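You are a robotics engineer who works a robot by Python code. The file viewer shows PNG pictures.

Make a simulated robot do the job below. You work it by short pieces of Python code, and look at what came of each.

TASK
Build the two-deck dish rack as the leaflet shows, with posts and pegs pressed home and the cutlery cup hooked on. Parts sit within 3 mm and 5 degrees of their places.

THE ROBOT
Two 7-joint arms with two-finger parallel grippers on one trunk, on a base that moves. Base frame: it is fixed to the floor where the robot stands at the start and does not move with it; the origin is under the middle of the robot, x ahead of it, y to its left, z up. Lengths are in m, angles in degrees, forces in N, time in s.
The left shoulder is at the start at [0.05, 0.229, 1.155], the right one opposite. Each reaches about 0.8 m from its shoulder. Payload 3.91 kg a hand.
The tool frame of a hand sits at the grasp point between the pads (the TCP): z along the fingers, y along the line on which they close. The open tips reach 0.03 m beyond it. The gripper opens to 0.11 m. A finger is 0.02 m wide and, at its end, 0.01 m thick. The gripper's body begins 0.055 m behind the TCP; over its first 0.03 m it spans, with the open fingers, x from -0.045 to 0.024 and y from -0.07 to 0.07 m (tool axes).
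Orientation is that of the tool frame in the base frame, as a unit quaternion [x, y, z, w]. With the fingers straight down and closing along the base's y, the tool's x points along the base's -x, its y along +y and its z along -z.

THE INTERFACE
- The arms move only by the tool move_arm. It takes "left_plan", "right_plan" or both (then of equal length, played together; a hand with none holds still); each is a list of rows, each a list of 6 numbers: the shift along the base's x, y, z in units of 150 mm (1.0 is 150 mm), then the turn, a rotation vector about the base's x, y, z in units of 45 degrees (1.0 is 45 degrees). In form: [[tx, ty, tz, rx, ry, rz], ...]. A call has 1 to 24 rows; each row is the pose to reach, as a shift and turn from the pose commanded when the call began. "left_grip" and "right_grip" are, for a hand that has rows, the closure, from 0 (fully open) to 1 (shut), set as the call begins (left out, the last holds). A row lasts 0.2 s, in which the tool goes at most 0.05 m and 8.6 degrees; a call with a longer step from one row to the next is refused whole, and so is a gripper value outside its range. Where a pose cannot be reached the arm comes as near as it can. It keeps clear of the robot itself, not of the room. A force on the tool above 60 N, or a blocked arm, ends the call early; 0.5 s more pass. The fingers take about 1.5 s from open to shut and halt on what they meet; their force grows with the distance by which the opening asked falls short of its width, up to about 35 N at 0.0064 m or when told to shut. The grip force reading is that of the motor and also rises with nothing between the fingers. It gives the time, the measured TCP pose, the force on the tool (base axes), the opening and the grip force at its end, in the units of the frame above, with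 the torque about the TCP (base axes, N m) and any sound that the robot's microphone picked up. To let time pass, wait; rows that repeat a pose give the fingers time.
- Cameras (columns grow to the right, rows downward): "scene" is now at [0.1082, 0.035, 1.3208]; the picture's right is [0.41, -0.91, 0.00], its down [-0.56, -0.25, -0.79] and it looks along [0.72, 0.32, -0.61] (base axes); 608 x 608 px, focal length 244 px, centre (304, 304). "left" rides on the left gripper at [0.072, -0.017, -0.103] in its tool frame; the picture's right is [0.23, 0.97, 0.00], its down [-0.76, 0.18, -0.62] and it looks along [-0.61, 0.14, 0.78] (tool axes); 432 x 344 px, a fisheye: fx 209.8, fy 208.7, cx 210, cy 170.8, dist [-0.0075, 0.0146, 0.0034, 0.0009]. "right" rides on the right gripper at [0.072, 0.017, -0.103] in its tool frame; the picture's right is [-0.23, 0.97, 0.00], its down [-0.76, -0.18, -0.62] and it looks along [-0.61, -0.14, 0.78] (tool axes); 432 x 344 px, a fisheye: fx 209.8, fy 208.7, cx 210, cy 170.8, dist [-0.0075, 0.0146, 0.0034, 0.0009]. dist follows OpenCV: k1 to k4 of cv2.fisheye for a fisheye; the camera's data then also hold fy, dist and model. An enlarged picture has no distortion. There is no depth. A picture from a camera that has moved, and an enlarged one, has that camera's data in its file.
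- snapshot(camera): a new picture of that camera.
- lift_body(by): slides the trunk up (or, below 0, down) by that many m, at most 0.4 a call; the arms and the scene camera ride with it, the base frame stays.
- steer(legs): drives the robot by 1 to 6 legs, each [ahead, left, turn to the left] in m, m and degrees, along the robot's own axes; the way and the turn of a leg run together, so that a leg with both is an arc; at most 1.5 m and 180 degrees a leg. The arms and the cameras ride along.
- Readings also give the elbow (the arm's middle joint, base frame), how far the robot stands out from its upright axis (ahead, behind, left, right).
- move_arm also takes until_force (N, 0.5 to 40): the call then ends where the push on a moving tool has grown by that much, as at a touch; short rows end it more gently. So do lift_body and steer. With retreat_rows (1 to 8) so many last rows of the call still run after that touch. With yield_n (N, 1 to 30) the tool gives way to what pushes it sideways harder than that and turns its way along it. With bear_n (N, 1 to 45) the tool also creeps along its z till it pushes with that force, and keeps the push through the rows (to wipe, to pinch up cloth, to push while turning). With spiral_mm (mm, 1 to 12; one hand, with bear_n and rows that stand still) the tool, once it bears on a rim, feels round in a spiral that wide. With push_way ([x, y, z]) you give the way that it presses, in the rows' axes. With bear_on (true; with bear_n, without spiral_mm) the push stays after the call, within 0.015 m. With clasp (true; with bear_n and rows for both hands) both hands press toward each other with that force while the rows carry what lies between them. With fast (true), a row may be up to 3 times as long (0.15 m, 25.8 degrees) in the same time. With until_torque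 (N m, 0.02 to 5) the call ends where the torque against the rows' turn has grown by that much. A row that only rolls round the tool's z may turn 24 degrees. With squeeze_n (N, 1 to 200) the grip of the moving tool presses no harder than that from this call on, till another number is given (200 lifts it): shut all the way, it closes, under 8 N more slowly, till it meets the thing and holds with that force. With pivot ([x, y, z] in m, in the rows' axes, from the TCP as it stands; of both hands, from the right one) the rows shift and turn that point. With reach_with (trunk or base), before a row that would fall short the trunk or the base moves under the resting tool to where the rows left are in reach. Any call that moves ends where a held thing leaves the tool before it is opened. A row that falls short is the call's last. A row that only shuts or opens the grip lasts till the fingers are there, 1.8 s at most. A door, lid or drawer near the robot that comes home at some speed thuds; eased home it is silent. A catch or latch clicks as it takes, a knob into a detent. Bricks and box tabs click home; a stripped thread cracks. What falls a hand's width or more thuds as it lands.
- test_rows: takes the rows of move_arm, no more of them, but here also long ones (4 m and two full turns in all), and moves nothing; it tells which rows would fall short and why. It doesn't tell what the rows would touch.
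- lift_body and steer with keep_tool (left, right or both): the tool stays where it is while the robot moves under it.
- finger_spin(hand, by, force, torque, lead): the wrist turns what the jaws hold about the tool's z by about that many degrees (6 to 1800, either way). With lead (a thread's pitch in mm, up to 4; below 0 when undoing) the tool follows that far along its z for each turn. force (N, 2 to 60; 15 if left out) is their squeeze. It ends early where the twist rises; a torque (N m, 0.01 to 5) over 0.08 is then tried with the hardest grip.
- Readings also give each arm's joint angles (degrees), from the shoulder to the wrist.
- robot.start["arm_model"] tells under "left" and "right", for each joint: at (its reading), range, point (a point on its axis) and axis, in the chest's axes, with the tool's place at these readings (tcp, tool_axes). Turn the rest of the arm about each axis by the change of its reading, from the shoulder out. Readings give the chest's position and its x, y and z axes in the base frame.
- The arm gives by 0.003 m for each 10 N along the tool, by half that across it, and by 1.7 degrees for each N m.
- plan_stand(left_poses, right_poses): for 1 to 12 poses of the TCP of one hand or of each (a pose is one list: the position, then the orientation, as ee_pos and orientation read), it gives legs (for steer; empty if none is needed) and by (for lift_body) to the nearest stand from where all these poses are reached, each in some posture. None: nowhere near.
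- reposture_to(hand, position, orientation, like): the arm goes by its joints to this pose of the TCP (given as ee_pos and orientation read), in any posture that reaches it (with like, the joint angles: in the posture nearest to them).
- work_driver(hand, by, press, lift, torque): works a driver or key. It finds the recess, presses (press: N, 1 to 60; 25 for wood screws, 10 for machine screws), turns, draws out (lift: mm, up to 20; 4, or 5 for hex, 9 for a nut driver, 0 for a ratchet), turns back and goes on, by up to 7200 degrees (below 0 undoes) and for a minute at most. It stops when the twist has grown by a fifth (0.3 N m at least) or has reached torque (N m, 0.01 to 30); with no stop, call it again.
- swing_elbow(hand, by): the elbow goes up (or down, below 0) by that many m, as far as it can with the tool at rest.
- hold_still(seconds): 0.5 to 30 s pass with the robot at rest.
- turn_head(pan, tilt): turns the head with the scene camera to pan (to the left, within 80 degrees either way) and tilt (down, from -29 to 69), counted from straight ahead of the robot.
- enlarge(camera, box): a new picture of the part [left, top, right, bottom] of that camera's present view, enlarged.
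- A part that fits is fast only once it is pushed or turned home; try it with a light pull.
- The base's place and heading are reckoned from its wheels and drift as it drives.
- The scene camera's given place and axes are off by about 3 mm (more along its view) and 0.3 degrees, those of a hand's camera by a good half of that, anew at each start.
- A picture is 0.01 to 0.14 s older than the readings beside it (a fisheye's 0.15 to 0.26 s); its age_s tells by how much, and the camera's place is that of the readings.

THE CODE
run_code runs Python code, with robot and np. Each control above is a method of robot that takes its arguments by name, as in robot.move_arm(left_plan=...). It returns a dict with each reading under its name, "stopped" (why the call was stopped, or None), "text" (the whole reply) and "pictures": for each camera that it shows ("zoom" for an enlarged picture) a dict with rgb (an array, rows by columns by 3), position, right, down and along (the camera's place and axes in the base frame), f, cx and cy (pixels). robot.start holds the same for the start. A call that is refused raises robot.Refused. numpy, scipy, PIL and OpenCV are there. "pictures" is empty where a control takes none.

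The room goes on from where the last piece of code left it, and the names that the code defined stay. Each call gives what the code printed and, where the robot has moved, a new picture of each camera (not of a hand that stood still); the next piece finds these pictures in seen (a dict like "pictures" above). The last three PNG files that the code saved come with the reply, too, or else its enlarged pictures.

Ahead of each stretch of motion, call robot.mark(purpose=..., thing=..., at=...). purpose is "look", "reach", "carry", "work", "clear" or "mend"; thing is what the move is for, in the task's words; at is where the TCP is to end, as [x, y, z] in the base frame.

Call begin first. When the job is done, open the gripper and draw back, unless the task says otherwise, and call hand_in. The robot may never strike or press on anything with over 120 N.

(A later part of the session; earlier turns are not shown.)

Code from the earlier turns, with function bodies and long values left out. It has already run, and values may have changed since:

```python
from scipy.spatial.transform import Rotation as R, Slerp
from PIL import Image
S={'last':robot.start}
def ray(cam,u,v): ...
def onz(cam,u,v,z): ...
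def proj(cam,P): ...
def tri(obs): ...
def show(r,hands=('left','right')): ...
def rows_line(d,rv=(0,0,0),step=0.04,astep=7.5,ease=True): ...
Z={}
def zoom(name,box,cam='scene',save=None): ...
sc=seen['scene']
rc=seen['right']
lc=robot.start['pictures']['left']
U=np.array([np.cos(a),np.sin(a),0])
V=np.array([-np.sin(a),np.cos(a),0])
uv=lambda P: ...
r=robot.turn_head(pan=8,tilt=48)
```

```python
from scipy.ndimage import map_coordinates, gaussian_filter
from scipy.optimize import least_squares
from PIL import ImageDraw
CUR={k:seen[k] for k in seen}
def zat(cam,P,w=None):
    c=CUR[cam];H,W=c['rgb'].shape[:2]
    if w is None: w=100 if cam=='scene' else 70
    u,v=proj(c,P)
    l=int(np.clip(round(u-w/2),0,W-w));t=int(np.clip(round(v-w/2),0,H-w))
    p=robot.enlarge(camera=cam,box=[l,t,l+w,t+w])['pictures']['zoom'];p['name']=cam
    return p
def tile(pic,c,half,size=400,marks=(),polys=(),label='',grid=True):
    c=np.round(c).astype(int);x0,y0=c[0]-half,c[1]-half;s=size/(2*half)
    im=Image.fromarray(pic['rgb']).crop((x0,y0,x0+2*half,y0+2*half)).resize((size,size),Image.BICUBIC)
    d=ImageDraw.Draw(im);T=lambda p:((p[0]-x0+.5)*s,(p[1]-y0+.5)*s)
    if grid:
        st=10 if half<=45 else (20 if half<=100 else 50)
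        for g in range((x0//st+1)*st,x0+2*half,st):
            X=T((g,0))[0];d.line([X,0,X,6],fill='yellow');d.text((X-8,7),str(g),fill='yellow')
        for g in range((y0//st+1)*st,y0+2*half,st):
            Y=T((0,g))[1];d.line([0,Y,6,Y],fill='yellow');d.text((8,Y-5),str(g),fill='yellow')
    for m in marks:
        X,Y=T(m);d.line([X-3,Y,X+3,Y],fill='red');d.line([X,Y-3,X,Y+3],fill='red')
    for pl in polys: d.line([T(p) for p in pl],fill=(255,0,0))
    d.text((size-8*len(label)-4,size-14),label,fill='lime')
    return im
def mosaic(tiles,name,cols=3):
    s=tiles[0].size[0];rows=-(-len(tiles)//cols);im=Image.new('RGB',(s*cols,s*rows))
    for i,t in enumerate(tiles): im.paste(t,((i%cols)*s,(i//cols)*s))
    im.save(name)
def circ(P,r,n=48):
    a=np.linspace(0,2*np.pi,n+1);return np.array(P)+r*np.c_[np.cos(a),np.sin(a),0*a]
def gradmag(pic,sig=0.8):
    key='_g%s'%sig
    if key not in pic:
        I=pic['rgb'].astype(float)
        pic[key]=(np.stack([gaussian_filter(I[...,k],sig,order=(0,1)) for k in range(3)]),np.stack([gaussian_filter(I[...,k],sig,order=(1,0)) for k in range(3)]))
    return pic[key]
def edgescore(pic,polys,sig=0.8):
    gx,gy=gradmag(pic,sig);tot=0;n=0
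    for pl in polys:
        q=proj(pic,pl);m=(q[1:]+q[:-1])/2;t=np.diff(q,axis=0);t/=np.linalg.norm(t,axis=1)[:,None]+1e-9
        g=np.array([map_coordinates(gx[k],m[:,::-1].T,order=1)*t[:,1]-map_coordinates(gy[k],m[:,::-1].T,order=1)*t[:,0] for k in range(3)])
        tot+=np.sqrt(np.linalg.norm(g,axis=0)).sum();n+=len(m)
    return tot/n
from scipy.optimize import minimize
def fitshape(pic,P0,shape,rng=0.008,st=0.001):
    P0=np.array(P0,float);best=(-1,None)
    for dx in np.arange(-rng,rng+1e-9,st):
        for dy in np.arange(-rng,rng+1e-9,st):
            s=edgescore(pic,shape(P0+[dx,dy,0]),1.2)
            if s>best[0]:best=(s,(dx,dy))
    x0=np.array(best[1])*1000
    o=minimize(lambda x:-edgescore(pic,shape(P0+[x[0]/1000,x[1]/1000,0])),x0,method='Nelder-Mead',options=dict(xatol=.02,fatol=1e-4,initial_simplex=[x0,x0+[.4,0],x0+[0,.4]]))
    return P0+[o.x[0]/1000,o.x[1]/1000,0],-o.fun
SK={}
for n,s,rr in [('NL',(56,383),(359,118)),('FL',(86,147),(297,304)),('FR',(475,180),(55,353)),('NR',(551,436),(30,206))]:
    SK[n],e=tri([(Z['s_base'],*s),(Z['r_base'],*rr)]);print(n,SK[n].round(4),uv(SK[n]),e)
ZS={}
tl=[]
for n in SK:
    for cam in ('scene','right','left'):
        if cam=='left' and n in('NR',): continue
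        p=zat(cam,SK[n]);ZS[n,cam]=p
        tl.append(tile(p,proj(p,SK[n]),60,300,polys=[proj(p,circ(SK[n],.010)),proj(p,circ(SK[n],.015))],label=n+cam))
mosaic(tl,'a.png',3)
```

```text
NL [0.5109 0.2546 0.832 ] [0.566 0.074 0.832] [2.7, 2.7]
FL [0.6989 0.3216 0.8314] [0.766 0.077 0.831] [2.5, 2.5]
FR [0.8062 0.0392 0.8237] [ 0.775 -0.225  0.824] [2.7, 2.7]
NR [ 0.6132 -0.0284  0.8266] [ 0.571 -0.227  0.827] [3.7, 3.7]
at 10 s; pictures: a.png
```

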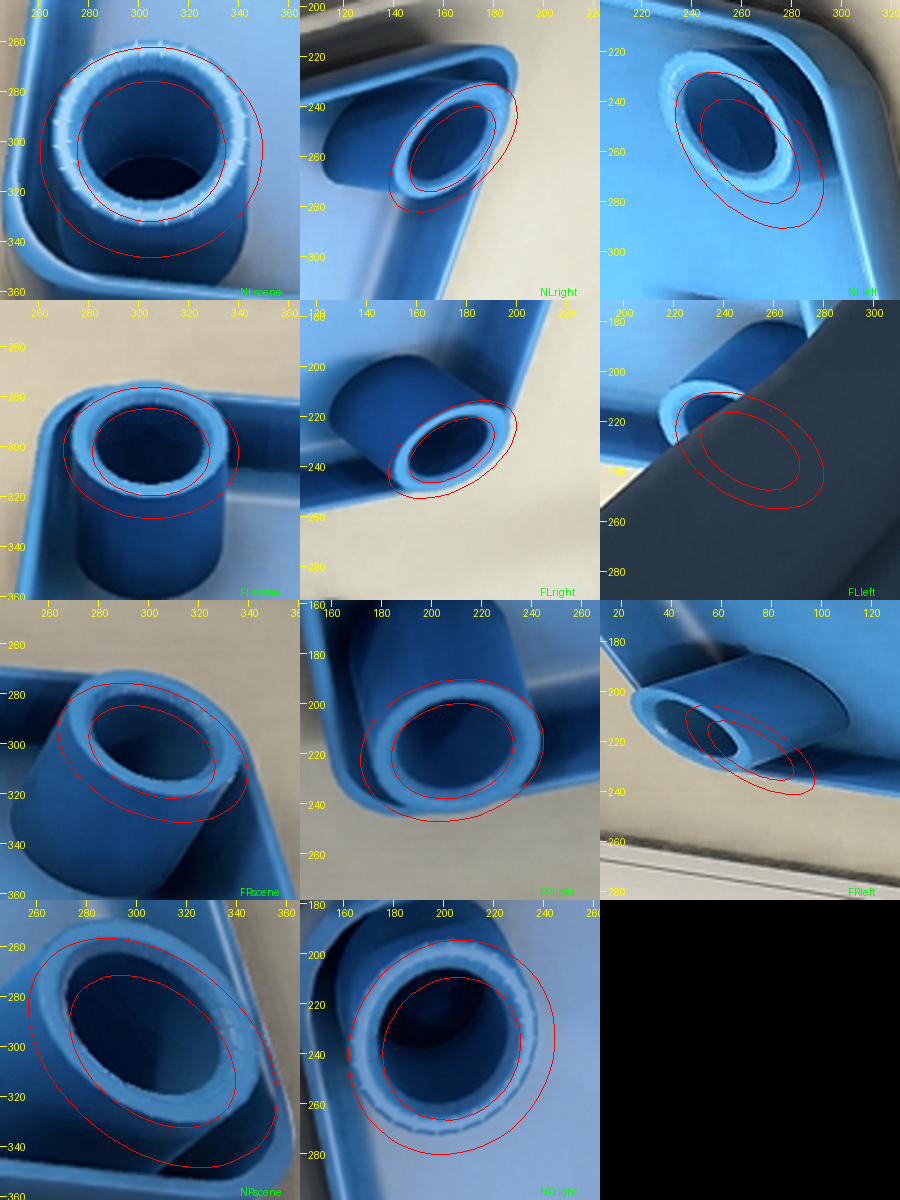

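```python
OBS=[]  # (point, camname, camdict, pixel, sigma_px, viewid)
def camonly(p): return {k:v for k,v in p.items() if k!='rgb' and not k.startswith('_')}
def addobs(n,p,px,sig=0.7,view=None): OBS.append((n,p['name'],camonly(p),np.array(px,float),sig,view or VIEW))
VIEW='v1'
sock=lambda P:[circ(P,.0129),circ(P,.0096)]
tl=[]
for (n,cam),p in ZS.items():
    if (n,cam)==('FL','left'): continue
    P0=SK[n].copy();P0[2]=.83
    P,s=fitshape(p,P0,sock,0.016,0.002)
    addobs(n,p,proj(p,P))
    print(n,cam,uv(P),round(s,2))
    tl.append(tile(p,proj(p,P),55,300,polys=[proj(p,c) for c in sock(P)],label=n+cam))
mosaic(tl,'a.png',4)
def W(u,v,z): return u*U+v*V+np.array([0,0,z])
ZC={}
tl=[]
for nm,P in [('R',W(.66,.385,.84)),('L',W(.66,.55,.84))]:
  for cam in ('scene','left'):
    p=zat(cam,P,100 if cam=='scene' else 80);ZC[nm,cam]=p
    h=p['rgb'].shape[0]//2
    tl.append(tile(p,(h,h),h,760,label=nm+cam))
mosaic(tl,'b.png',2)
```

```text
NL scene [0.569 0.075 0.83 ] 6.91
NL right [0.564 0.074 0.83 ] 6.77
NL left [0.561 0.07  0.83 ] 6.75
FL scene [0.769 0.077 0.83 ] 6.74
FL right [0.765 0.077 0.83 ] 7.24
FR scene [ 0.773 -0.223  0.83 ] 5.29
FR right [ 0.769 -0.225  0.83 ] 5.12
FR left [ 0.766 -0.229  0.83 ] 6.37
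NR scene [ 0.573 -0.225  0.83 ] 4.86
NR right [ 0.568 -0.228  0.83 ] 5.7
at 10 s; pictures: a.png, b.png
```

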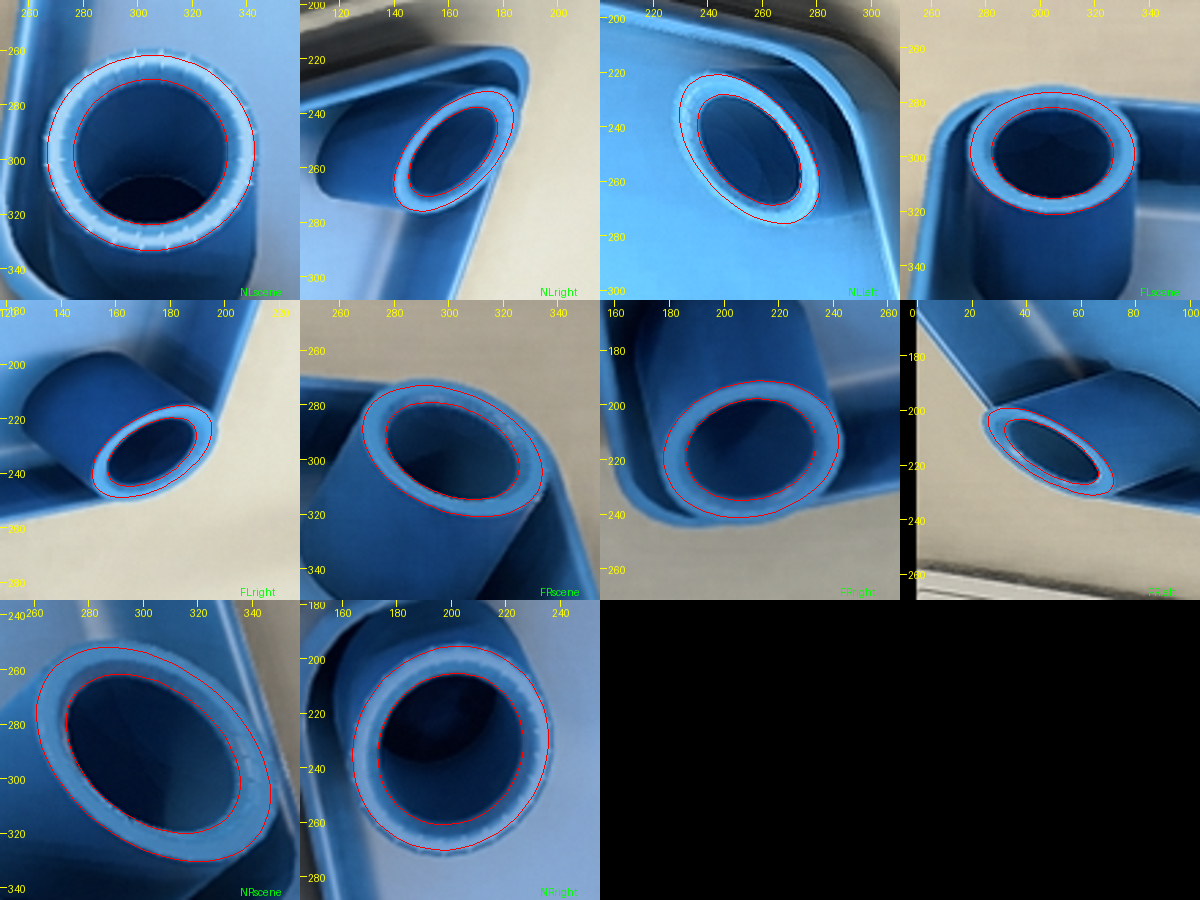

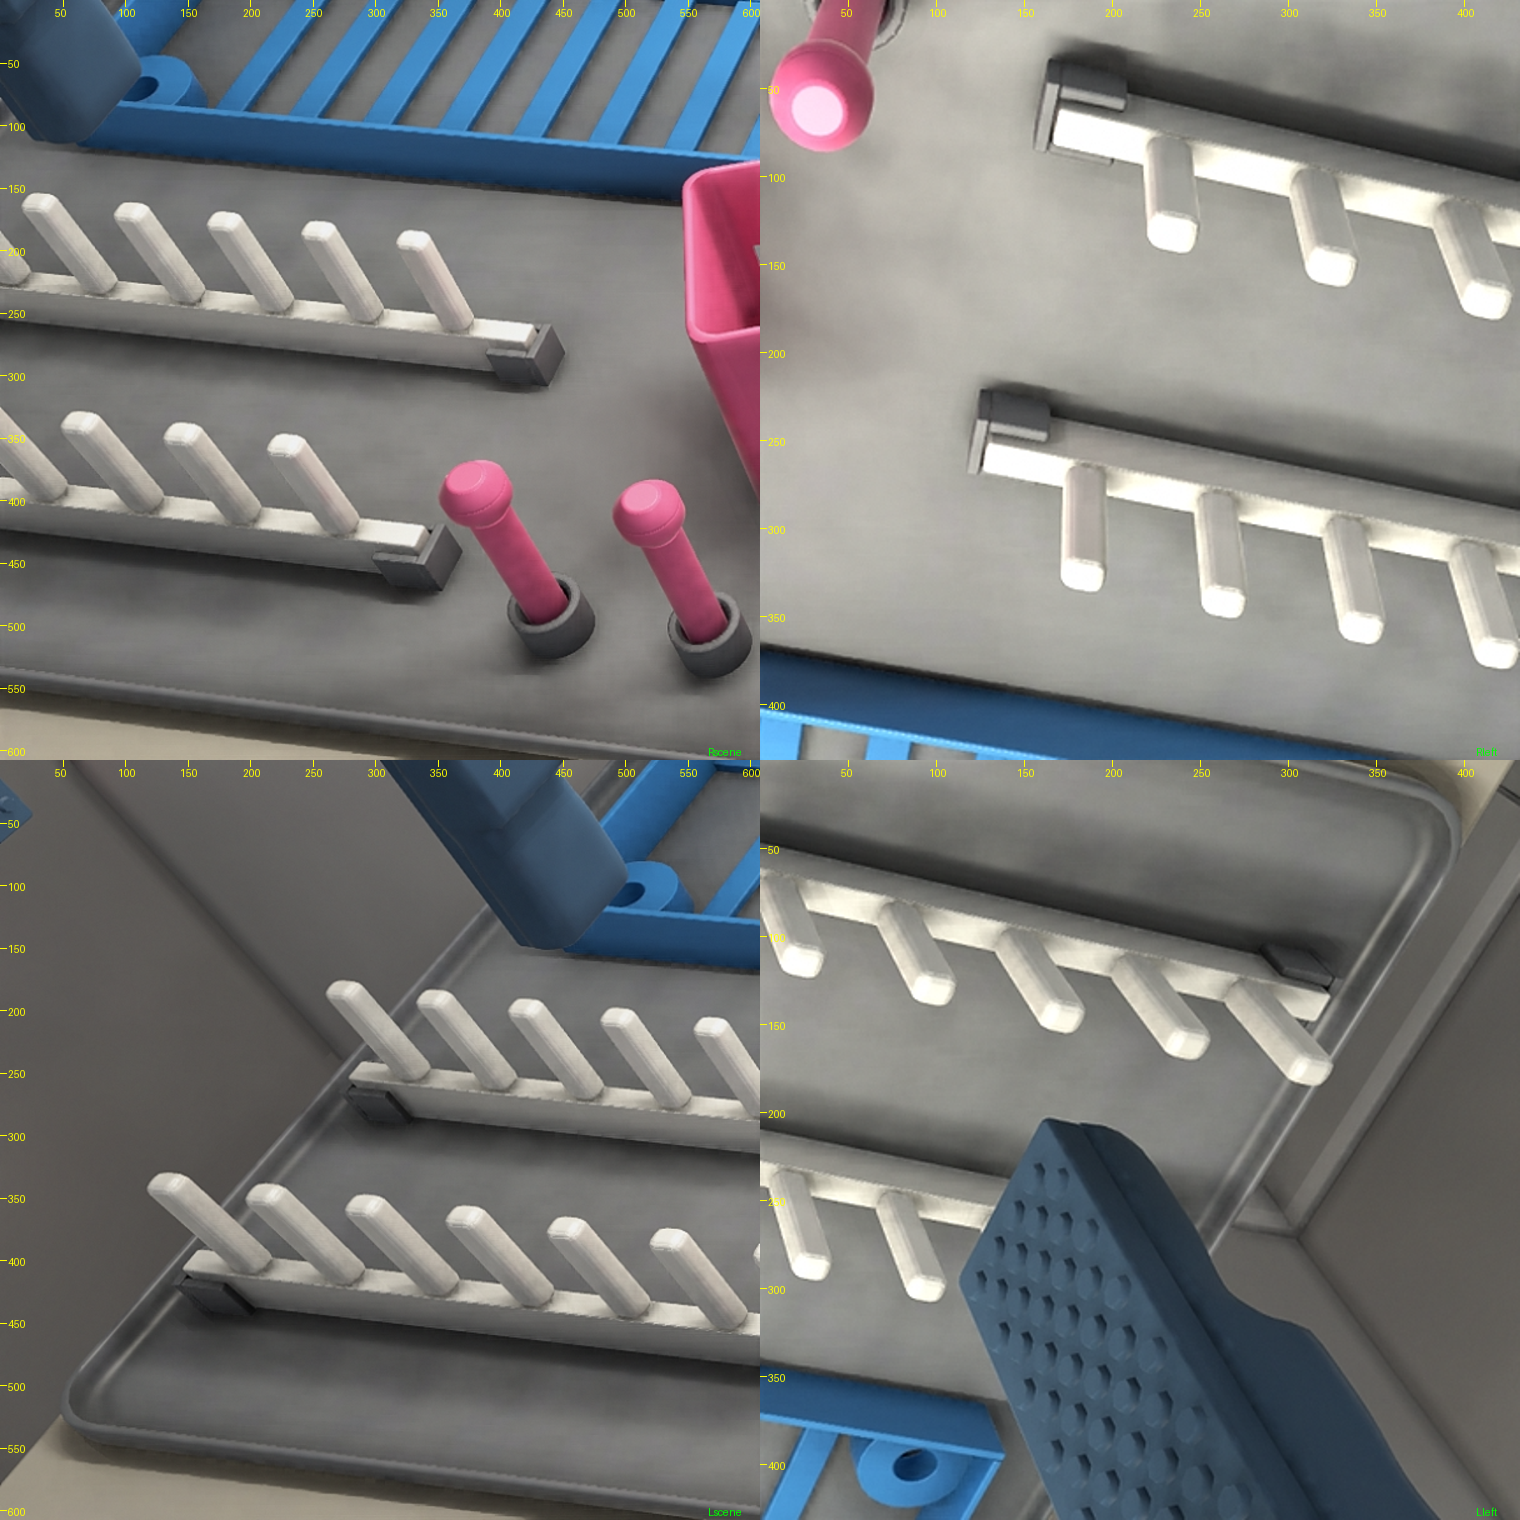

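```python
def tp(X,Y,s,ox=0,oy=0): return ((X-ox)/s-.5,(Y-oy)/s-.5)
s1=760/608;s2=760/432
for n,p in dict(n1=(286,443),n2=(182,431),n3=(80,420),f1=(413,237),f2=(319,228),f3=(225,218),f4=(132,209),f5=(40,200),pegL=(472,478),pegM=(647,496),nRf=(430,525),nRn=(420,541)).items(): addobs(n,ZC['R','scene'],tp(*p,s1),1.2)
for n,p in dict(n1=(1172,234),n2=(1332,267),n3=(1487,302),f1=(1083,577),f2=(1223,603),f3=(1360,629),f4=(1496,654),pegL=(818,110),nRn=(1057,107),nRf=(1053,138)).items(): addobs(n,ZC['R','left'],tp(*p,s2,760),1.2)
for n,p in dict(n7=(165,1180),n6=(264,1191),n5=(364,1202),n4=(465,1214),n3=(566,1225),n2=(668,1236),f7=(343,987),f6=(434,996),f5=(526,1005),f4=(618,1015),f3=(711,1024),nLf=(197,1251),nLn=(184,1266)).items(): addobs(n,ZC['L','scene'],tp(*p,s1,0,760),1.2)
for n,p in dict(n7=(1311,1071),n6=(1187,1044),n5=(1062,1017),n4=(934,990),n3=(802,963),f4=(810,1268),f5=(926,1289),nLn=(1329,997),nLf=(1320,1019)).items(): addobs(n,ZC['L','left'],tp(*p,s2,760,760),1.2)
CAL={c:np.zeros(6) for c in('scene','left','right')}
def corr(cam,name,e=None,ev=None):
    e=CAL[name] if e is None else e
    M=np.c_[cam['right'],cam['down'],cam['along']]
    Uu,_,Vt=np.linalg.svd(M);M=Uu@Vt
    if ev is not None: e=e+ev
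    M2=M@R.from_rotvec(np.radians(e[3:])).as_matrix()
    c=dict(cam);c['position']=np.array(cam['position'])+M@e[:3]/1000;c['right'],c['down'],c['along']=M2.T
    return c
def cc(p,name=None): return corr(p,name or p['name'])
PT={}
SAMEZ=[['NL','FL','FR','NR'],['n%d'%i for i in range(1,8)]+['f%d'%i for i in range(1,8)],['pegL','pegM','pegR'],['nRf','nRn','nLf','nLn']]
EXTRA=[]
def BA(verbose=True,vs=(0.3,0.04)):
    names=sorted({o[0] for o in OBS})
    cnt={n:len({(o[1],o[5]) for o in OBS if o[0]==n}) for n in names}
    names=[n for n in names if cnt[n]>=2 or any(n in g and any(cnt.get(m,0)>=2 for m in g) for g in SAMEZ)]
    ob=[o for o in OBS if o[0] in names]
    for n in names:
        if n not in PT:
            oo=[(corr(o[2],o[1]),*o[3]) for o in ob if o[0]==n]
            PT[n]=tri(oo)[0] if cnt[n]>=2 else onz(*oo[0],0.87)
    views=sorted({(o[1],o[5]) for o in ob});cams=['scene','left','right']
    x0=np.r_[np.concatenate([CAL[c] for c in cams]),np.zeros(6*len(views)),np.concatenate([PT[n]*1000 for n in names])]
    k0=18+6*len(views)
    sg=np.r_[3,3,4.5,.3,.3,.3,1.7,1.7,2.5,.17,.17,.17,1.7,1.7,2.5,.17,.17,.17,np.tile([vs[0]]*3+[vs[1]]*3,len(views))]
    groups={}
    for i,o in enumerate(ob): groups.setdefault((o[1],o[5],o[2]['f'],o[2]['cx'],o[2]['cy']),[]).append(i)
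    ni={n:i for i,n in enumerate(names)}
    def f(x):
        P=x[k0:].reshape(-1,3)/1000;res=np.zeros((len(ob),2))
        for key,ii in groups.items():
            o=ob[ii[0]];ci=cams.index(o[1]);vi=views.index((o[1],o[5]))
            c=corr(o[2],o[1],x[6*ci:6*ci+6],x[18+6*vi:24+6*vi])
            res[ii]=(proj(c,P[[ni[ob[i][0]] for i in ii]])-np.array([ob[i][3] for i in ii]))/np.array([ob[i][4] for i in ii])[:,None]
        out=[res.ravel(),x[:k0]/sg]
        for g in SAMEZ:
            z=np.array([P[ni[n],2] for n in g if n in ni])
            if len(z)>1: out.append((z-z.mean())/0.0003)
        D={n:P[i] for n,i in ni.items()}
        for e in EXTRA: out.append(np.atleast_1d(e(D)))
        return np.concatenate(out)
    o=least_squares(f,x0,loss='soft_l1',f_scale=2.0)
    x=o.x
    for i,c in enumerate(cams): CAL[c]=x[6*i:6*i+6].copy()
    for n,i in ni.items(): PT[n]=x[k0+3*i:k0+3*i+3]/1000
    C=np.linalg.pinv(o.jac.T@o.jac);sd=np.sqrt(np.diag(C))
    S['sd']={n:sd[k0+3*i:k0+3*i+3] for n,i in ni.items()}
    S['vw']={v:x[18+6*i:24+6*i] for i,v in enumerate(views)}
    res=o.fun[:2*len(ob)].reshape(-1,2)
    if verbose:
        for i,c in enumerate(cams): print(c,CAL[c].round(2),'sd',sd[6*i:6*i+6].round(2))
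        print('rms',np.sqrt((res**2).mean()).round(2),'worst',[(ob[i][0],ob[i][1],ob[i][5],res[i].round(1)) for i in np.argsort(-np.abs(res).max(1))[:4]])
def uv4(P): return np.array([P@U,P@V,P[2]]).round(4)
def pp(*ns):
    for n in ns: print(n,uv4(PT[n]),S['sd'][n].round(1))
BA();pp(*sorted(PT))
```

```text
scene [ 1.93  1.49 -6.41 -0.19 -0.05  0.02] sd [1.73 1.73 1.86 0.15 0.14 0.11]
left [-0.07  0.56  1.67 -0.1  -0.02 -0.03] sd [1.63 1.43 1.97 0.16 0.11 0.11]
right [ 0.53 -0.21 -0.32  0.04 -0.01 -0.04] sd [1.67 1.42 1.91 0.13 0.14 0.11]
rms 0.41 worst [('nRn', 'scene', 'v1', array([-0.2,  2.2])), ('nRn', 'left', 'v1', array([-0.3,  1.7])), ('nRf', 'left', 'v1', array([-1. ,  1.1])), ('nRf', 'scene', 'v1', array([-0.9,  1.1]))]
FL [0.7623 0.0749 0.8324] [2.4 1.7 2.7]
FR [ 0.766  -0.2247  0.8323] [2.9 1.7 2.7]
NL [0.5628 0.0726 0.8323] [1.7 1.4 2.7]
NR [ 0.5662 -0.2273  0.8323] [2.  1.7 2.7]
f1 [0.6906 0.3793 0.8706] [2.  2.4 2.7]
f2 [0.6906 0.4108 0.8706] [2.  2.6 2.7]
f3 [0.6908 0.4424 0.8706] [1.9 2.8 2.7]
f4 [0.691  0.4742 0.8706] [1.9 2.9 2.7]
f5 [0.6912 0.5061 0.8705] [2.  3.1 2.7]
f6 [0.6913 0.5379 0.8706] [2.  3.4 2.7]
f7 [0.6914 0.5697 0.8706] [2.  3.6 2.7]
n1 [0.611  0.3797 0.8706] [1.8 2.3 2.7]
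n2 [0.6111 0.4116 0.8706] [1.8 2.4 2.7]
n3 [0.6115 0.4433 0.8706] [1.8 2.6 2.7]
n4 [0.6115 0.475  0.8706] [1.8 2.8 2.7]
n5 [0.6117 0.5069 0.8706] [1.8 3.  2.7]
n6 [0.6119 0.5387 0.8706] [1.8 3.2 2.7]
n7 [0.6121 0.5707 0.8706] [1.9 3.3 2.7]
nLf [0.6158 0.5962 0.8249] [1.9 3.6 2.9]
nLn [0.6098 0.5957 0.825 ] [1.9 3.6 2.9]
nRf [0.6147 0.356  0.8249] [1.8 2.3 2.9]
nRn [0.6083 0.3559 0.825 ] [1.8 2.2 2.9]
pegL [0.5965 0.3115 0.8858] [1.7 2.  2.6]
pegM [0.5969 0.2619 0.8858] [1.8 1.9 2.7]
at 10 s; pictures: none, as the robot has not moved
```

```python
def baseframe():
    c=np.mean([PT[n] for n in('NL','FL','FR','NR')],0)
    v=(PT['NL']-PT['NR']+PT['FL']-PT['FR']);u=(PT['FL']-PT['NL']+PT['FR']-PT['NR'])
    ang=(np.arctan2(v[1],v[0])-np.pi/2)*.7+np.arctan2(u[1],u[0])*.3
    return c,ang
bc,ba=baseframe();print(uv4(bc),np.degrees(ba))
def B(a,b,z):
    c,an=baseframe();return np.array([c[0]+a*np.cos(an)-b*np.sin(an),c[1]+a*np.sin(an)+b*np.cos(an),z])
tl=[];ZK={}
for n,(a_,b_) in dict(cNL=(-.04,.114),cFL=(.04,.114),cFR=(.04,-.114),cNR=(-.04,-.114)).items():
    for cam in('scene','right'):
        P=B(a_,b_,.82);p=zat(cam,P);ZK[n,cam]=p;c=cc(p)
        sg=np.sign(b_)
        tl.append(tile(p,proj(c,P),45,380,polys=[proj(c,np.array([B(a_+x,sg*y,.82) for x,y in[(-.005,.106),(-.005,.121),(.005,.121),(.005,.106)]]))],label=n+cam))
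mosaic(tl,'a.png',4)
```

```text
[ 0.6643 -0.0761  0.8323] 19.690249978550014
at 10 s; pictures: a.png
```

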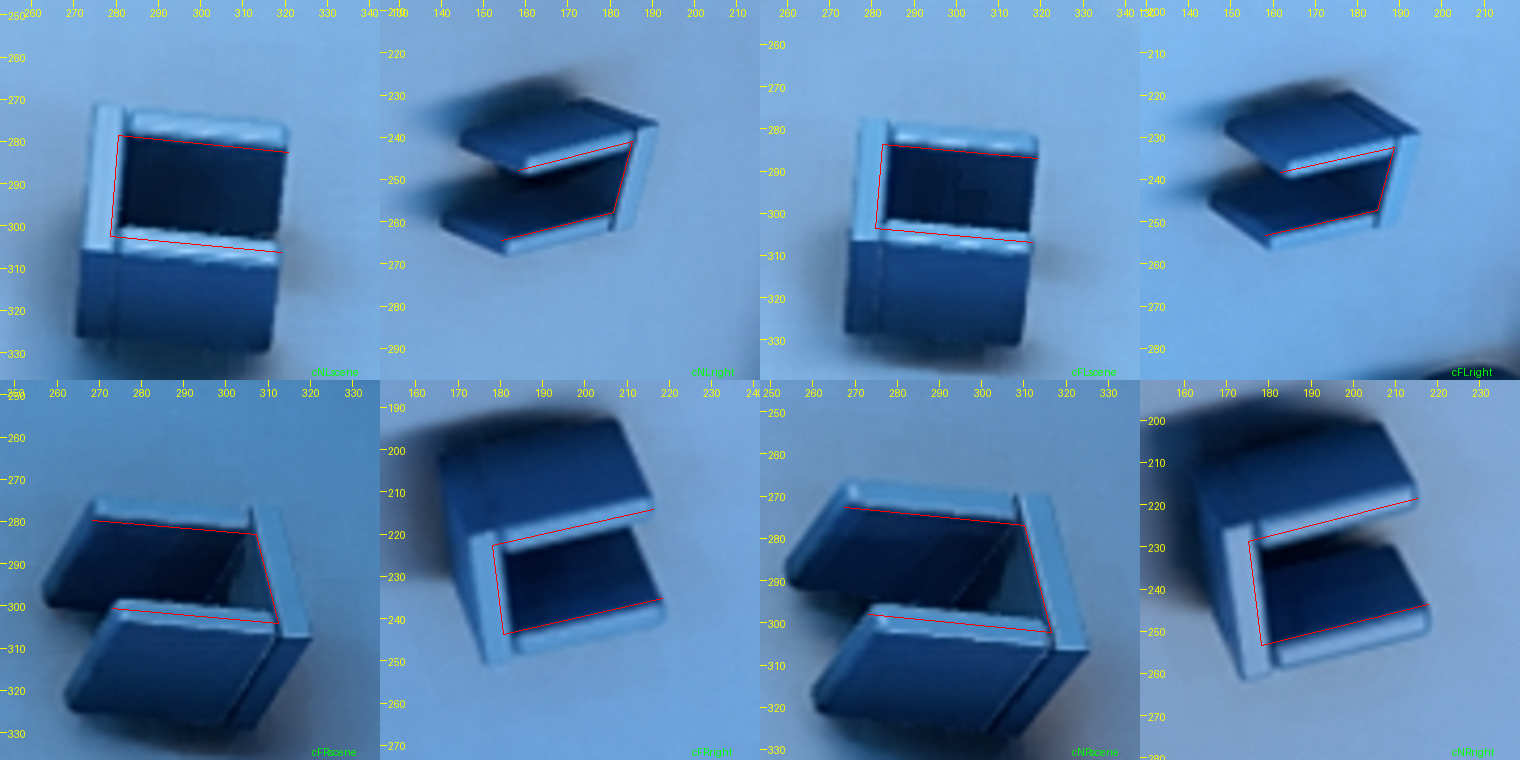

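```python
def Rt(hx,tilt=0.,roll=0.):
    h=np.radians(hx+19.0);x=np.array([np.cos(h),np.sin(h),0]);z=np.array([0,0,-1.]);y=np.cross(z,x)
    R0=R.from_matrix(np.c_[x,y,z])
    return R0*R.from_rotvec([0,np.radians(tilt),0])*R.from_rotvec([np.radians(roll),0,0])
def pose(h):
    r=S['last'];return np.array(r[h+'_ee_pos'],float),R.from_quat(r[h+'_orientation'])
def hxt(Q):
    M=Q.as_matrix();x,y,z=M.T
    hx=np.degrees(np.arctan2(y[1],y[0]))+90-19.0
    h=np.radians(hx+19);d=np.array([np.cos(h),np.sin(h),0])
    return np.round([(hx+180)%360-180,np.degrees(np.arctan2(z@d,-z[2])),np.degrees(np.arcsin(y[2]))],2)
def path_rows(h,wps,step=0.045,astep=8.0,blend=0.04,n=None,start=None):
    p0,Q0=start or pose(h)
    Ps=[p0]+[np.array(w[0],float) for w in wps];Qs=[Q0]
    for w in wps: Qs.append(w[1] if len(w)>1 and w[1] is not None else Qs[-1])
    L=[max(np.linalg.norm(Ps[i+1]-Ps[i]),1e-6) for i in range(len(wps))]
    sl=Slerp(np.arange(len(Ps)),R.concatenate(Qs))
    lin=lambda t:np.array([np.interp(t,np.arange(len(Ps)),[p[k] for p in Ps]) for k in range(3)])
    ts=np.linspace(0,len(wps),400*len(wps)+1);PP=lin(ts).T
    for i in range(1,len(wps)):
        a_=min(.45,blend/L[i-1]);b_=min(.45,blend/L[i]);m=(ts>i-a_)&(ts<i+b_)
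        s=((ts[m]-(i-a_))/(a_+b_))[:,None]
        PP[m]=(1-s)**2*lin(i-a_)+2*s*(1-s)*Ps[i]+s**2*lin(i+b_)
    QQ=sl(ts)
    c=np.r_[0,np.cumsum(np.maximum(np.linalg.norm(np.diff(PP,axis=0),axis=1)/step,np.degrees((QQ[1:]*QQ[:-1].inv()).magnitude())/astep)+1e-12)]
    tot=c[-1]
    if n is None: n=int(np.ceil(tot+(0.9 if tot>2.5 else 0)-1e-6))
    n=max(n,1)
    w=np.ones(n)
    if n>=4 and n>=tot+0.9-1e-6: w[0]=.7;w[-1]=.4
    cs=np.cumsum(w)/w.sum()*tot
    rows=[]
    for x in cs:
        t=min(np.interp(x,c,ts),len(wps));p=np.array([np.interp(t,ts,PP[:,k]) for k in range(3)])
        rows.append([float(v) for v in np.r_[(p-p0)/.15,np.degrees((sl(t)*Q0.inv()).as_rotvec())/45]])
    return rows
def upd(r):
    S['last']=r
    for k,p in r.get('pictures',{}).items(): CUR[k]=p
def st(h):
    r=S['last'];p,Q=pose(h)
    print(h,'t',r['t'],'uvz',uv4(p),'ori',hxt(Q),'Fuvz',uv4(np.array(r[h+'_force'])).round(1),'Muvz',uv4(np.array(r[h+'_moment'])).round(2),'w',r[h+'_gripper_width'],r[h+'_gripper_force'],'J',r[h+'_joint angles'],'elb',uv(np.array(r[h+'_elbow'])))
KNOWN=('t:','left_','right_','left joints','right joints','trunk travel','robot x','stands out','chest','head pan','stops so far')
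def extra(r):
    for l in r['text'].split('\n'):
        if not l.startswith(KNOWN) or 'mean' in l: print('  >>',l)
def go(h,wps,grip=None,test=True,step=0.045,astep=8.0,blend=0.04,n=None,hold=0,**kw):
    rows=path_rows(h,wps,step,astep,blend,n);rows+= [rows[-1]]*hold
    if test:
        t=robot.test_rows(**{h+'_plan':rows[:24]})['text']
        if 'every row is in reach' not in t: print('TEST:',t);raise RuntimeError('reach')
    if len(rows)>24: raise RuntimeError('too many rows %d'%len(rows))
    if grip is not None: kw[h+'_grip']=grip
    r=robot.move_arm(**{h+'_plan':rows},**kw);upd(r);st(h);extra(r);return r
gw=lambda w:float(1-w/0.11)
print(hxt(pose('left')[1]))
cn=np.mean([PT['n%d'%i] for i in range(1,8)],0)
T=np.array([cn[0],cn[1],0.99])
robot.mark(purpose='reach',thing='near plate comb',at=[cn[0],cn[1],0.845])
r=go('left',[(T,Rt(-90.3))],grip=gw(0.045))
```

```text
[179.06   0.     0.  ]
left t 12.7 uvz [0.6145 0.4724 0.9898] ori [-9.029e+01  2.500e-01 -4.000e-02] Fuvz [-0.1  0.4 -0.2] Muvz [ 0.04  0.04 -0.02] w 0.0451 0.2 J [-8.0, 104.0, 2.8, 109.7, -78.4, 80.2, -69.1] elb [0.33  0.56  1.227]
at 13 s; pictures: scene, left
```

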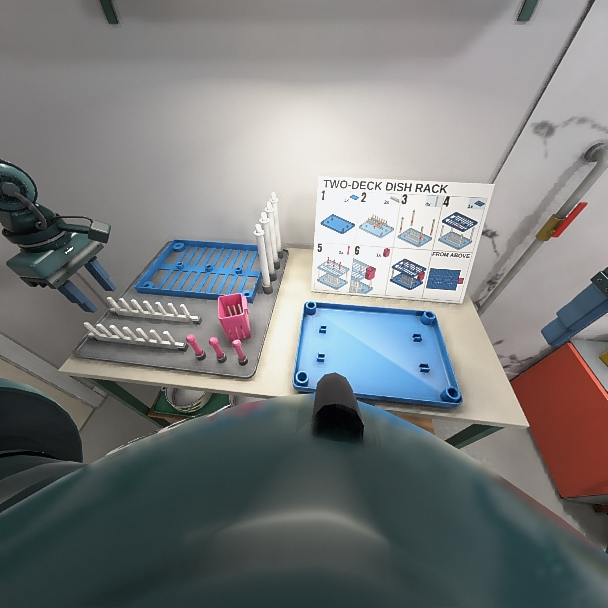

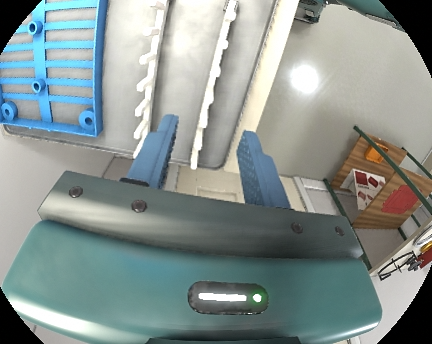

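```python
print(r['text'])
VIEW='v2'
pa=zat('left',PT['n2']*.5+PT['n3']*.5+U*.03,100);pb=zat('left',PT['n6']+U*.03,100);pc=zat('left',W(.89,.53,.82),120)
tl=[]
for p in(pa,pb,pc):
    c=cc(p);tl.append(tile(p,(216,216),216,760,marks=[proj(c,PT[n]) for n in PT if n[0] in'nf']))
pd=zat('scene',W(.89,.5,.82));tl.append(tile(pd,(304,304),304,760))
mosaic(tl,'a.png',2)
```

```text
t: 12.7
left_ee_pos: [0.4272, 0.6467, 0.9898]
left_orientation: [0.813, -0.583, 0.002, 0.001]
left_force: [-0.2, 0.4, -0.2]
left_moment: [0.02, 0.05, -0.02]
left_gripper_width: 0.0451
left_gripper_force: 0.2
left_joint angles: [-8.0, 104.0, 2.8, 109.7, -78.4, 80.2, -69.1]
left_elbow: [0.1299, 0.637, 1.2269]
right_ee_pos: [0.5805, -0.0829, 1.1142]
right_orientation: [-0.156, 0.988, 0.001, 0.0]
right_force: [-1.1, -0.7, 0.0]
right_moment: [0.04, 0.01, 0.02]
right_gripper_width: 0.1102
right_gripper_force: 0.0
right_joint angles: [102.7, 76.7, -68.6, 131.3, -64.1, 112.4, -119.4]
right_elbow: [0.5088, -0.3471, 1.181]
left joints allow a turn about the tool's z of: [100.0, -270.0]
trunk travel left (down, up): [-0.373, 0.13]
robot x, y, heading: [0.2177, 0.1056, 18.3]
stands out: [0.422, 0.295, 0.595, 0.591]
chest position: [0.2152, 0.1104, 1.1532]
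chest axes: [[0.9513, 0.3083, 0.0], [-0.3083, 0.9513, 0.0], [0.0, 0.0, 1.0]]
head pan, tilt: [8.1, 48.0]
stops so far: 1
at 13 s; pictures: a.png
```

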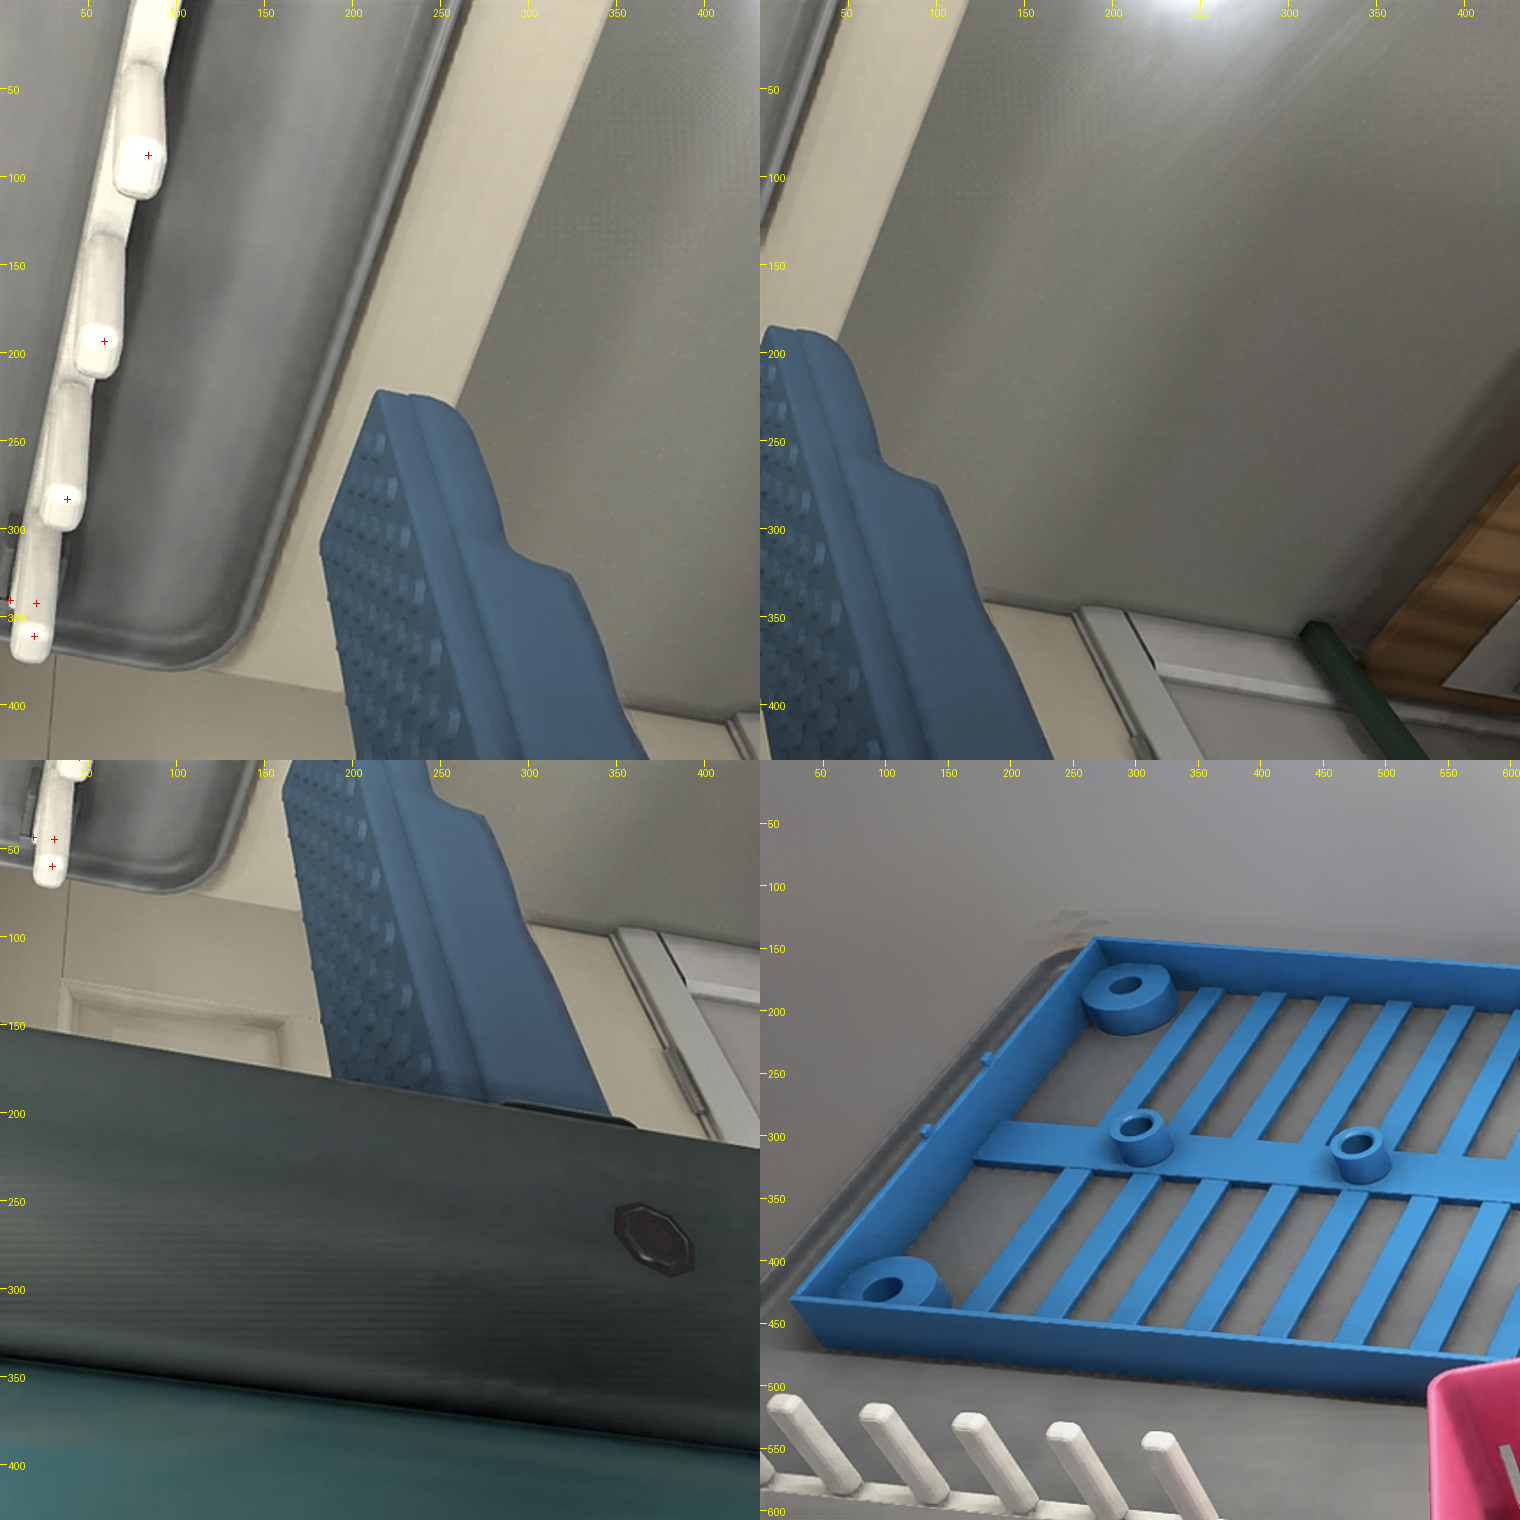

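```python
print(r['pictures'].keys())
def refresh(*cams):
    for c in cams or ('scene','left','right'):
        CUR[c]=robot.snapshot(camera=c)['pictures'][c];CUR[c]['name']=c
refresh()
pa=zat('left',PT['n2']*.5+PT['n3']*.5+U*.04,110);pb=zat('left',PT['n6']+U*.04,100);pc=zat('left',W(.89,.53,.82),130)
tl=[]
for p in(pa,pb,pc):
    c=cc(p);tl.append(tile(p,(216,216),216,760,marks=[proj(c,PT[n]) for n in PT if n[0] in'nf']))
pe=zat('scene',W(.89,.33,.82));tl.append(tile(pe,(304,304),304,760))
mosaic(tl,'a.png',2)
```

```text
dict_keys([])
at 13 s; pictures: a.png
```

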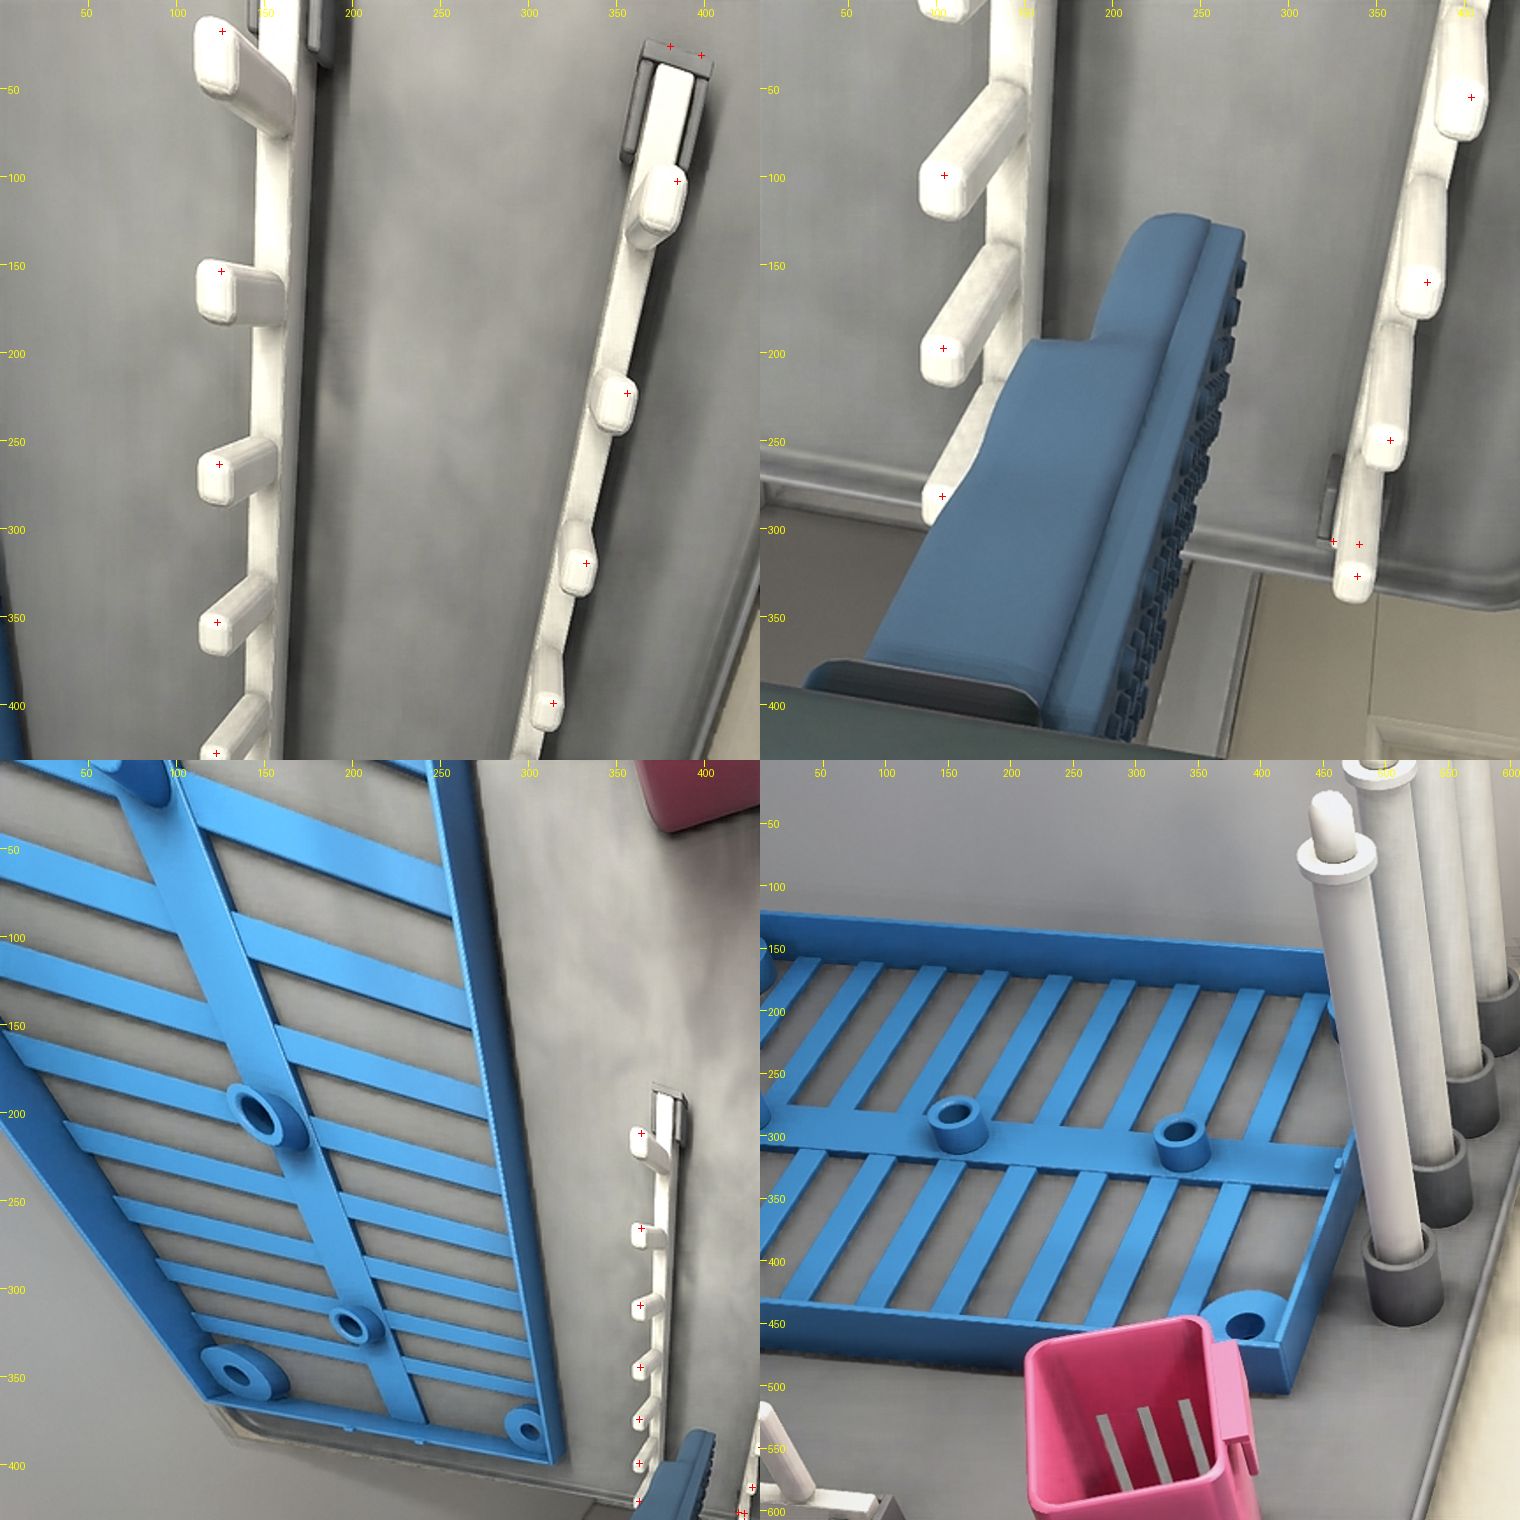

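```python
for n,p in dict(f1=(216,56),f2=(215,291),f3=(215,479),f4=(215,635),n1=(663,198),n2=(616,405),n3=(578,571),n4=(547,710),nRf=(657,63),nRn=(694,71)).items(): addobs(n,pa,tp(*p,s2),1.3)
for n,p in dict(f5=(941,191),f6=(941,361),n4=(1459,110),n5=(1420,292),n6=(1384,447),n7=(1353,581)).items(): addobs(n,pb,tp(*p,s2,760),1.5)
dsock=lambda P:[circ(P,.0103),circ(P,.0066)]
dhole=lambda P:[circ(P,.0062)]
tl=[]
def fitadd(n,p,px,z,shape,rng=0.002,sig=0.7,half=40,view=None):
    c=cc(p);P0=onz(c,*px,z);P,s=fitshape(c,P0,shape,rng,0.0005 if rng<=0.002 else 0.001)
    addobs(n,p,proj(c,P),sig,view);tl.append(tile(p,proj(c,P),half,300,polys=[proj(c,q) for q in shape(P)],label=n+p['name']));return P
for p,s,ox,oy,D in [(pc,s2,0,760,dict(dM=(254,1112),dL=(350,1323),dFL=(236,1375),dNL=(528,1428))),(pd,s1,760,760,dict(dL=(1136,1126),dM=(1357,1143),dFL=(1125,985),dNL=(882,1290))),(pe,s1,760,760,dict(dM=(954,1111),dR=(1179,1131),dNR=(1245,1326)))]:
    for n,q in D.items(): fitadd(n,p,tp(*q,s,ox,oy),.822,dsock if len(n)==2 else dhole,half=30,view='v1' if p['name']=='scene' else None)
mosaic(tl,'a.png',4)
SAMEZ+=[['dL','dM','dR'],['dFL','dNL','dNR','dFR']]
BA();pp(*sorted(PT));print(S['vw'])
```

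```text
scene [ 2.65  2.59 -7.13 -0.12 -0.15 -0.01] sd [1.58 1.49 1.45 0.11 0.12 0.1 ]
left [ 1.16  0.48  0.78 -0.1  -0.02 -0.01] sd [0.7  1.12 1.38 0.11 0.09 0.1 ]
right [ 0.15 -0.38 -0.38  0.03 -0.01 -0.08] sd [1.57 1.34 1.62 0.13 0.13 0.11]
rms 0.45 worst [('nRn', 'scene', 'v1', array([-0.2,  3. ])), ('nRf', 'left', 'v1', array([-0.9,  1.9])), ('nRn', 'left', 'v1', array([-0.6,  0.9])), ('n3', 'left', 'v2', array([0.1, 0.9]))]
FL [0.7624 0.0752 0.8316] [1.3 1.  2. ]
FR [ 0.7663 -0.2249  0.8316] [1.9 1.5 2. ]
NL [0.5625 0.0727 0.8315] [0.9 0.9 2. ]
NR [ 0.5662 -0.2277  0.8315] [1.4 1.6 2. ]
dFL [0.9944 0.5624 0.8151] [2.1 2.6 2.6]
dL [0.8917 0.5051 0.8216] [1.3 1.5 2. ]
dM [0.892  0.41   0.8216] [1.3 1.2 2. ]
dNL [0.7932 0.5613 0.8151] [1.2 2.2 2.6]
dNR [0.7944 0.2595 0.8151] [1.6 1.5 2.6]
dR [0.8923 0.3149 0.8216] [1.4 1.2 2. ]
f1 [0.6911 0.3811 0.8688] [0.8 0.6 1.8]
f2 [0.6912 0.4129 0.8688] [0.8 0.6 1.8]
f3 [0.6913 0.4447 0.8688] [0.7 0.7 1.8]
f4 [0.6914 0.4767 0.8688] [0.7 0.7 1.8]
f5 [0.6916 0.5088 0.8688] [0.7 0.8 1.8]
f6 [0.6916 0.5408 0.8688] [0.7 1.  1.8]
f7 [0.6917 0.5727 0.8688] [0.9 1.3 1.8]
n1 [0.6112 0.3813 0.8688] [0.6 0.5 1.8]
n2 [0.6112 0.4133 0.8689] [0.6 0.5 1.8]
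n3 [0.6114 0.4452 0.8688] [0.6 0.5 1.8]
n4 [0.6115 0.4772 0.8688] [0.6 0.6 1.8]
n5 [0.6115 0.5092 0.8689] [0.6 0.7 1.8]
n6 [0.6116 0.5411 0.8689] [0.6 0.8 1.8]
n7 [0.6118 0.5733 0.8689] [0.6 0.9 1.8]
nLf [0.6157 0.5992 0.823 ] [0.7 1.2 1.9]
nLn [0.6096 0.5986 0.8231] [0.7 1.1 1.9]
nRf [0.6151 0.3575 0.823 ] [0.6 0.5 1.9]
nRn [0.6079 0.3571 0.8232] [0.6 0.5 1.9]
pegL [0.5964 0.3126 0.8843] [0.7 0.6 2. ]
pegM [0.5969 0.2627 0.8843] [0.8 1.  2. ]
{('left', 'v1'): array([ 0.03604091, -0.00904057,  0.08178153, -0.00149215,  0.02333058,
       -0.03480183]), ('left', 'v2'): array([-0.00167837,  0.02380402, -0.07042365, -0.00405732, -0.02461787,
        0.03383806]), ('right', 'v1'): array([ 0.00477664, -0.01176261, -0.00541254,  0.00178173, -0.00033631,
       -0.00441453]), ('scene', 'v1'): array([ 0.02427966,  0.02383316, -0.02485695, -0.00214692, -0.00255106,
       -0.00022274])}
at 13 s; pictures: a.png
```

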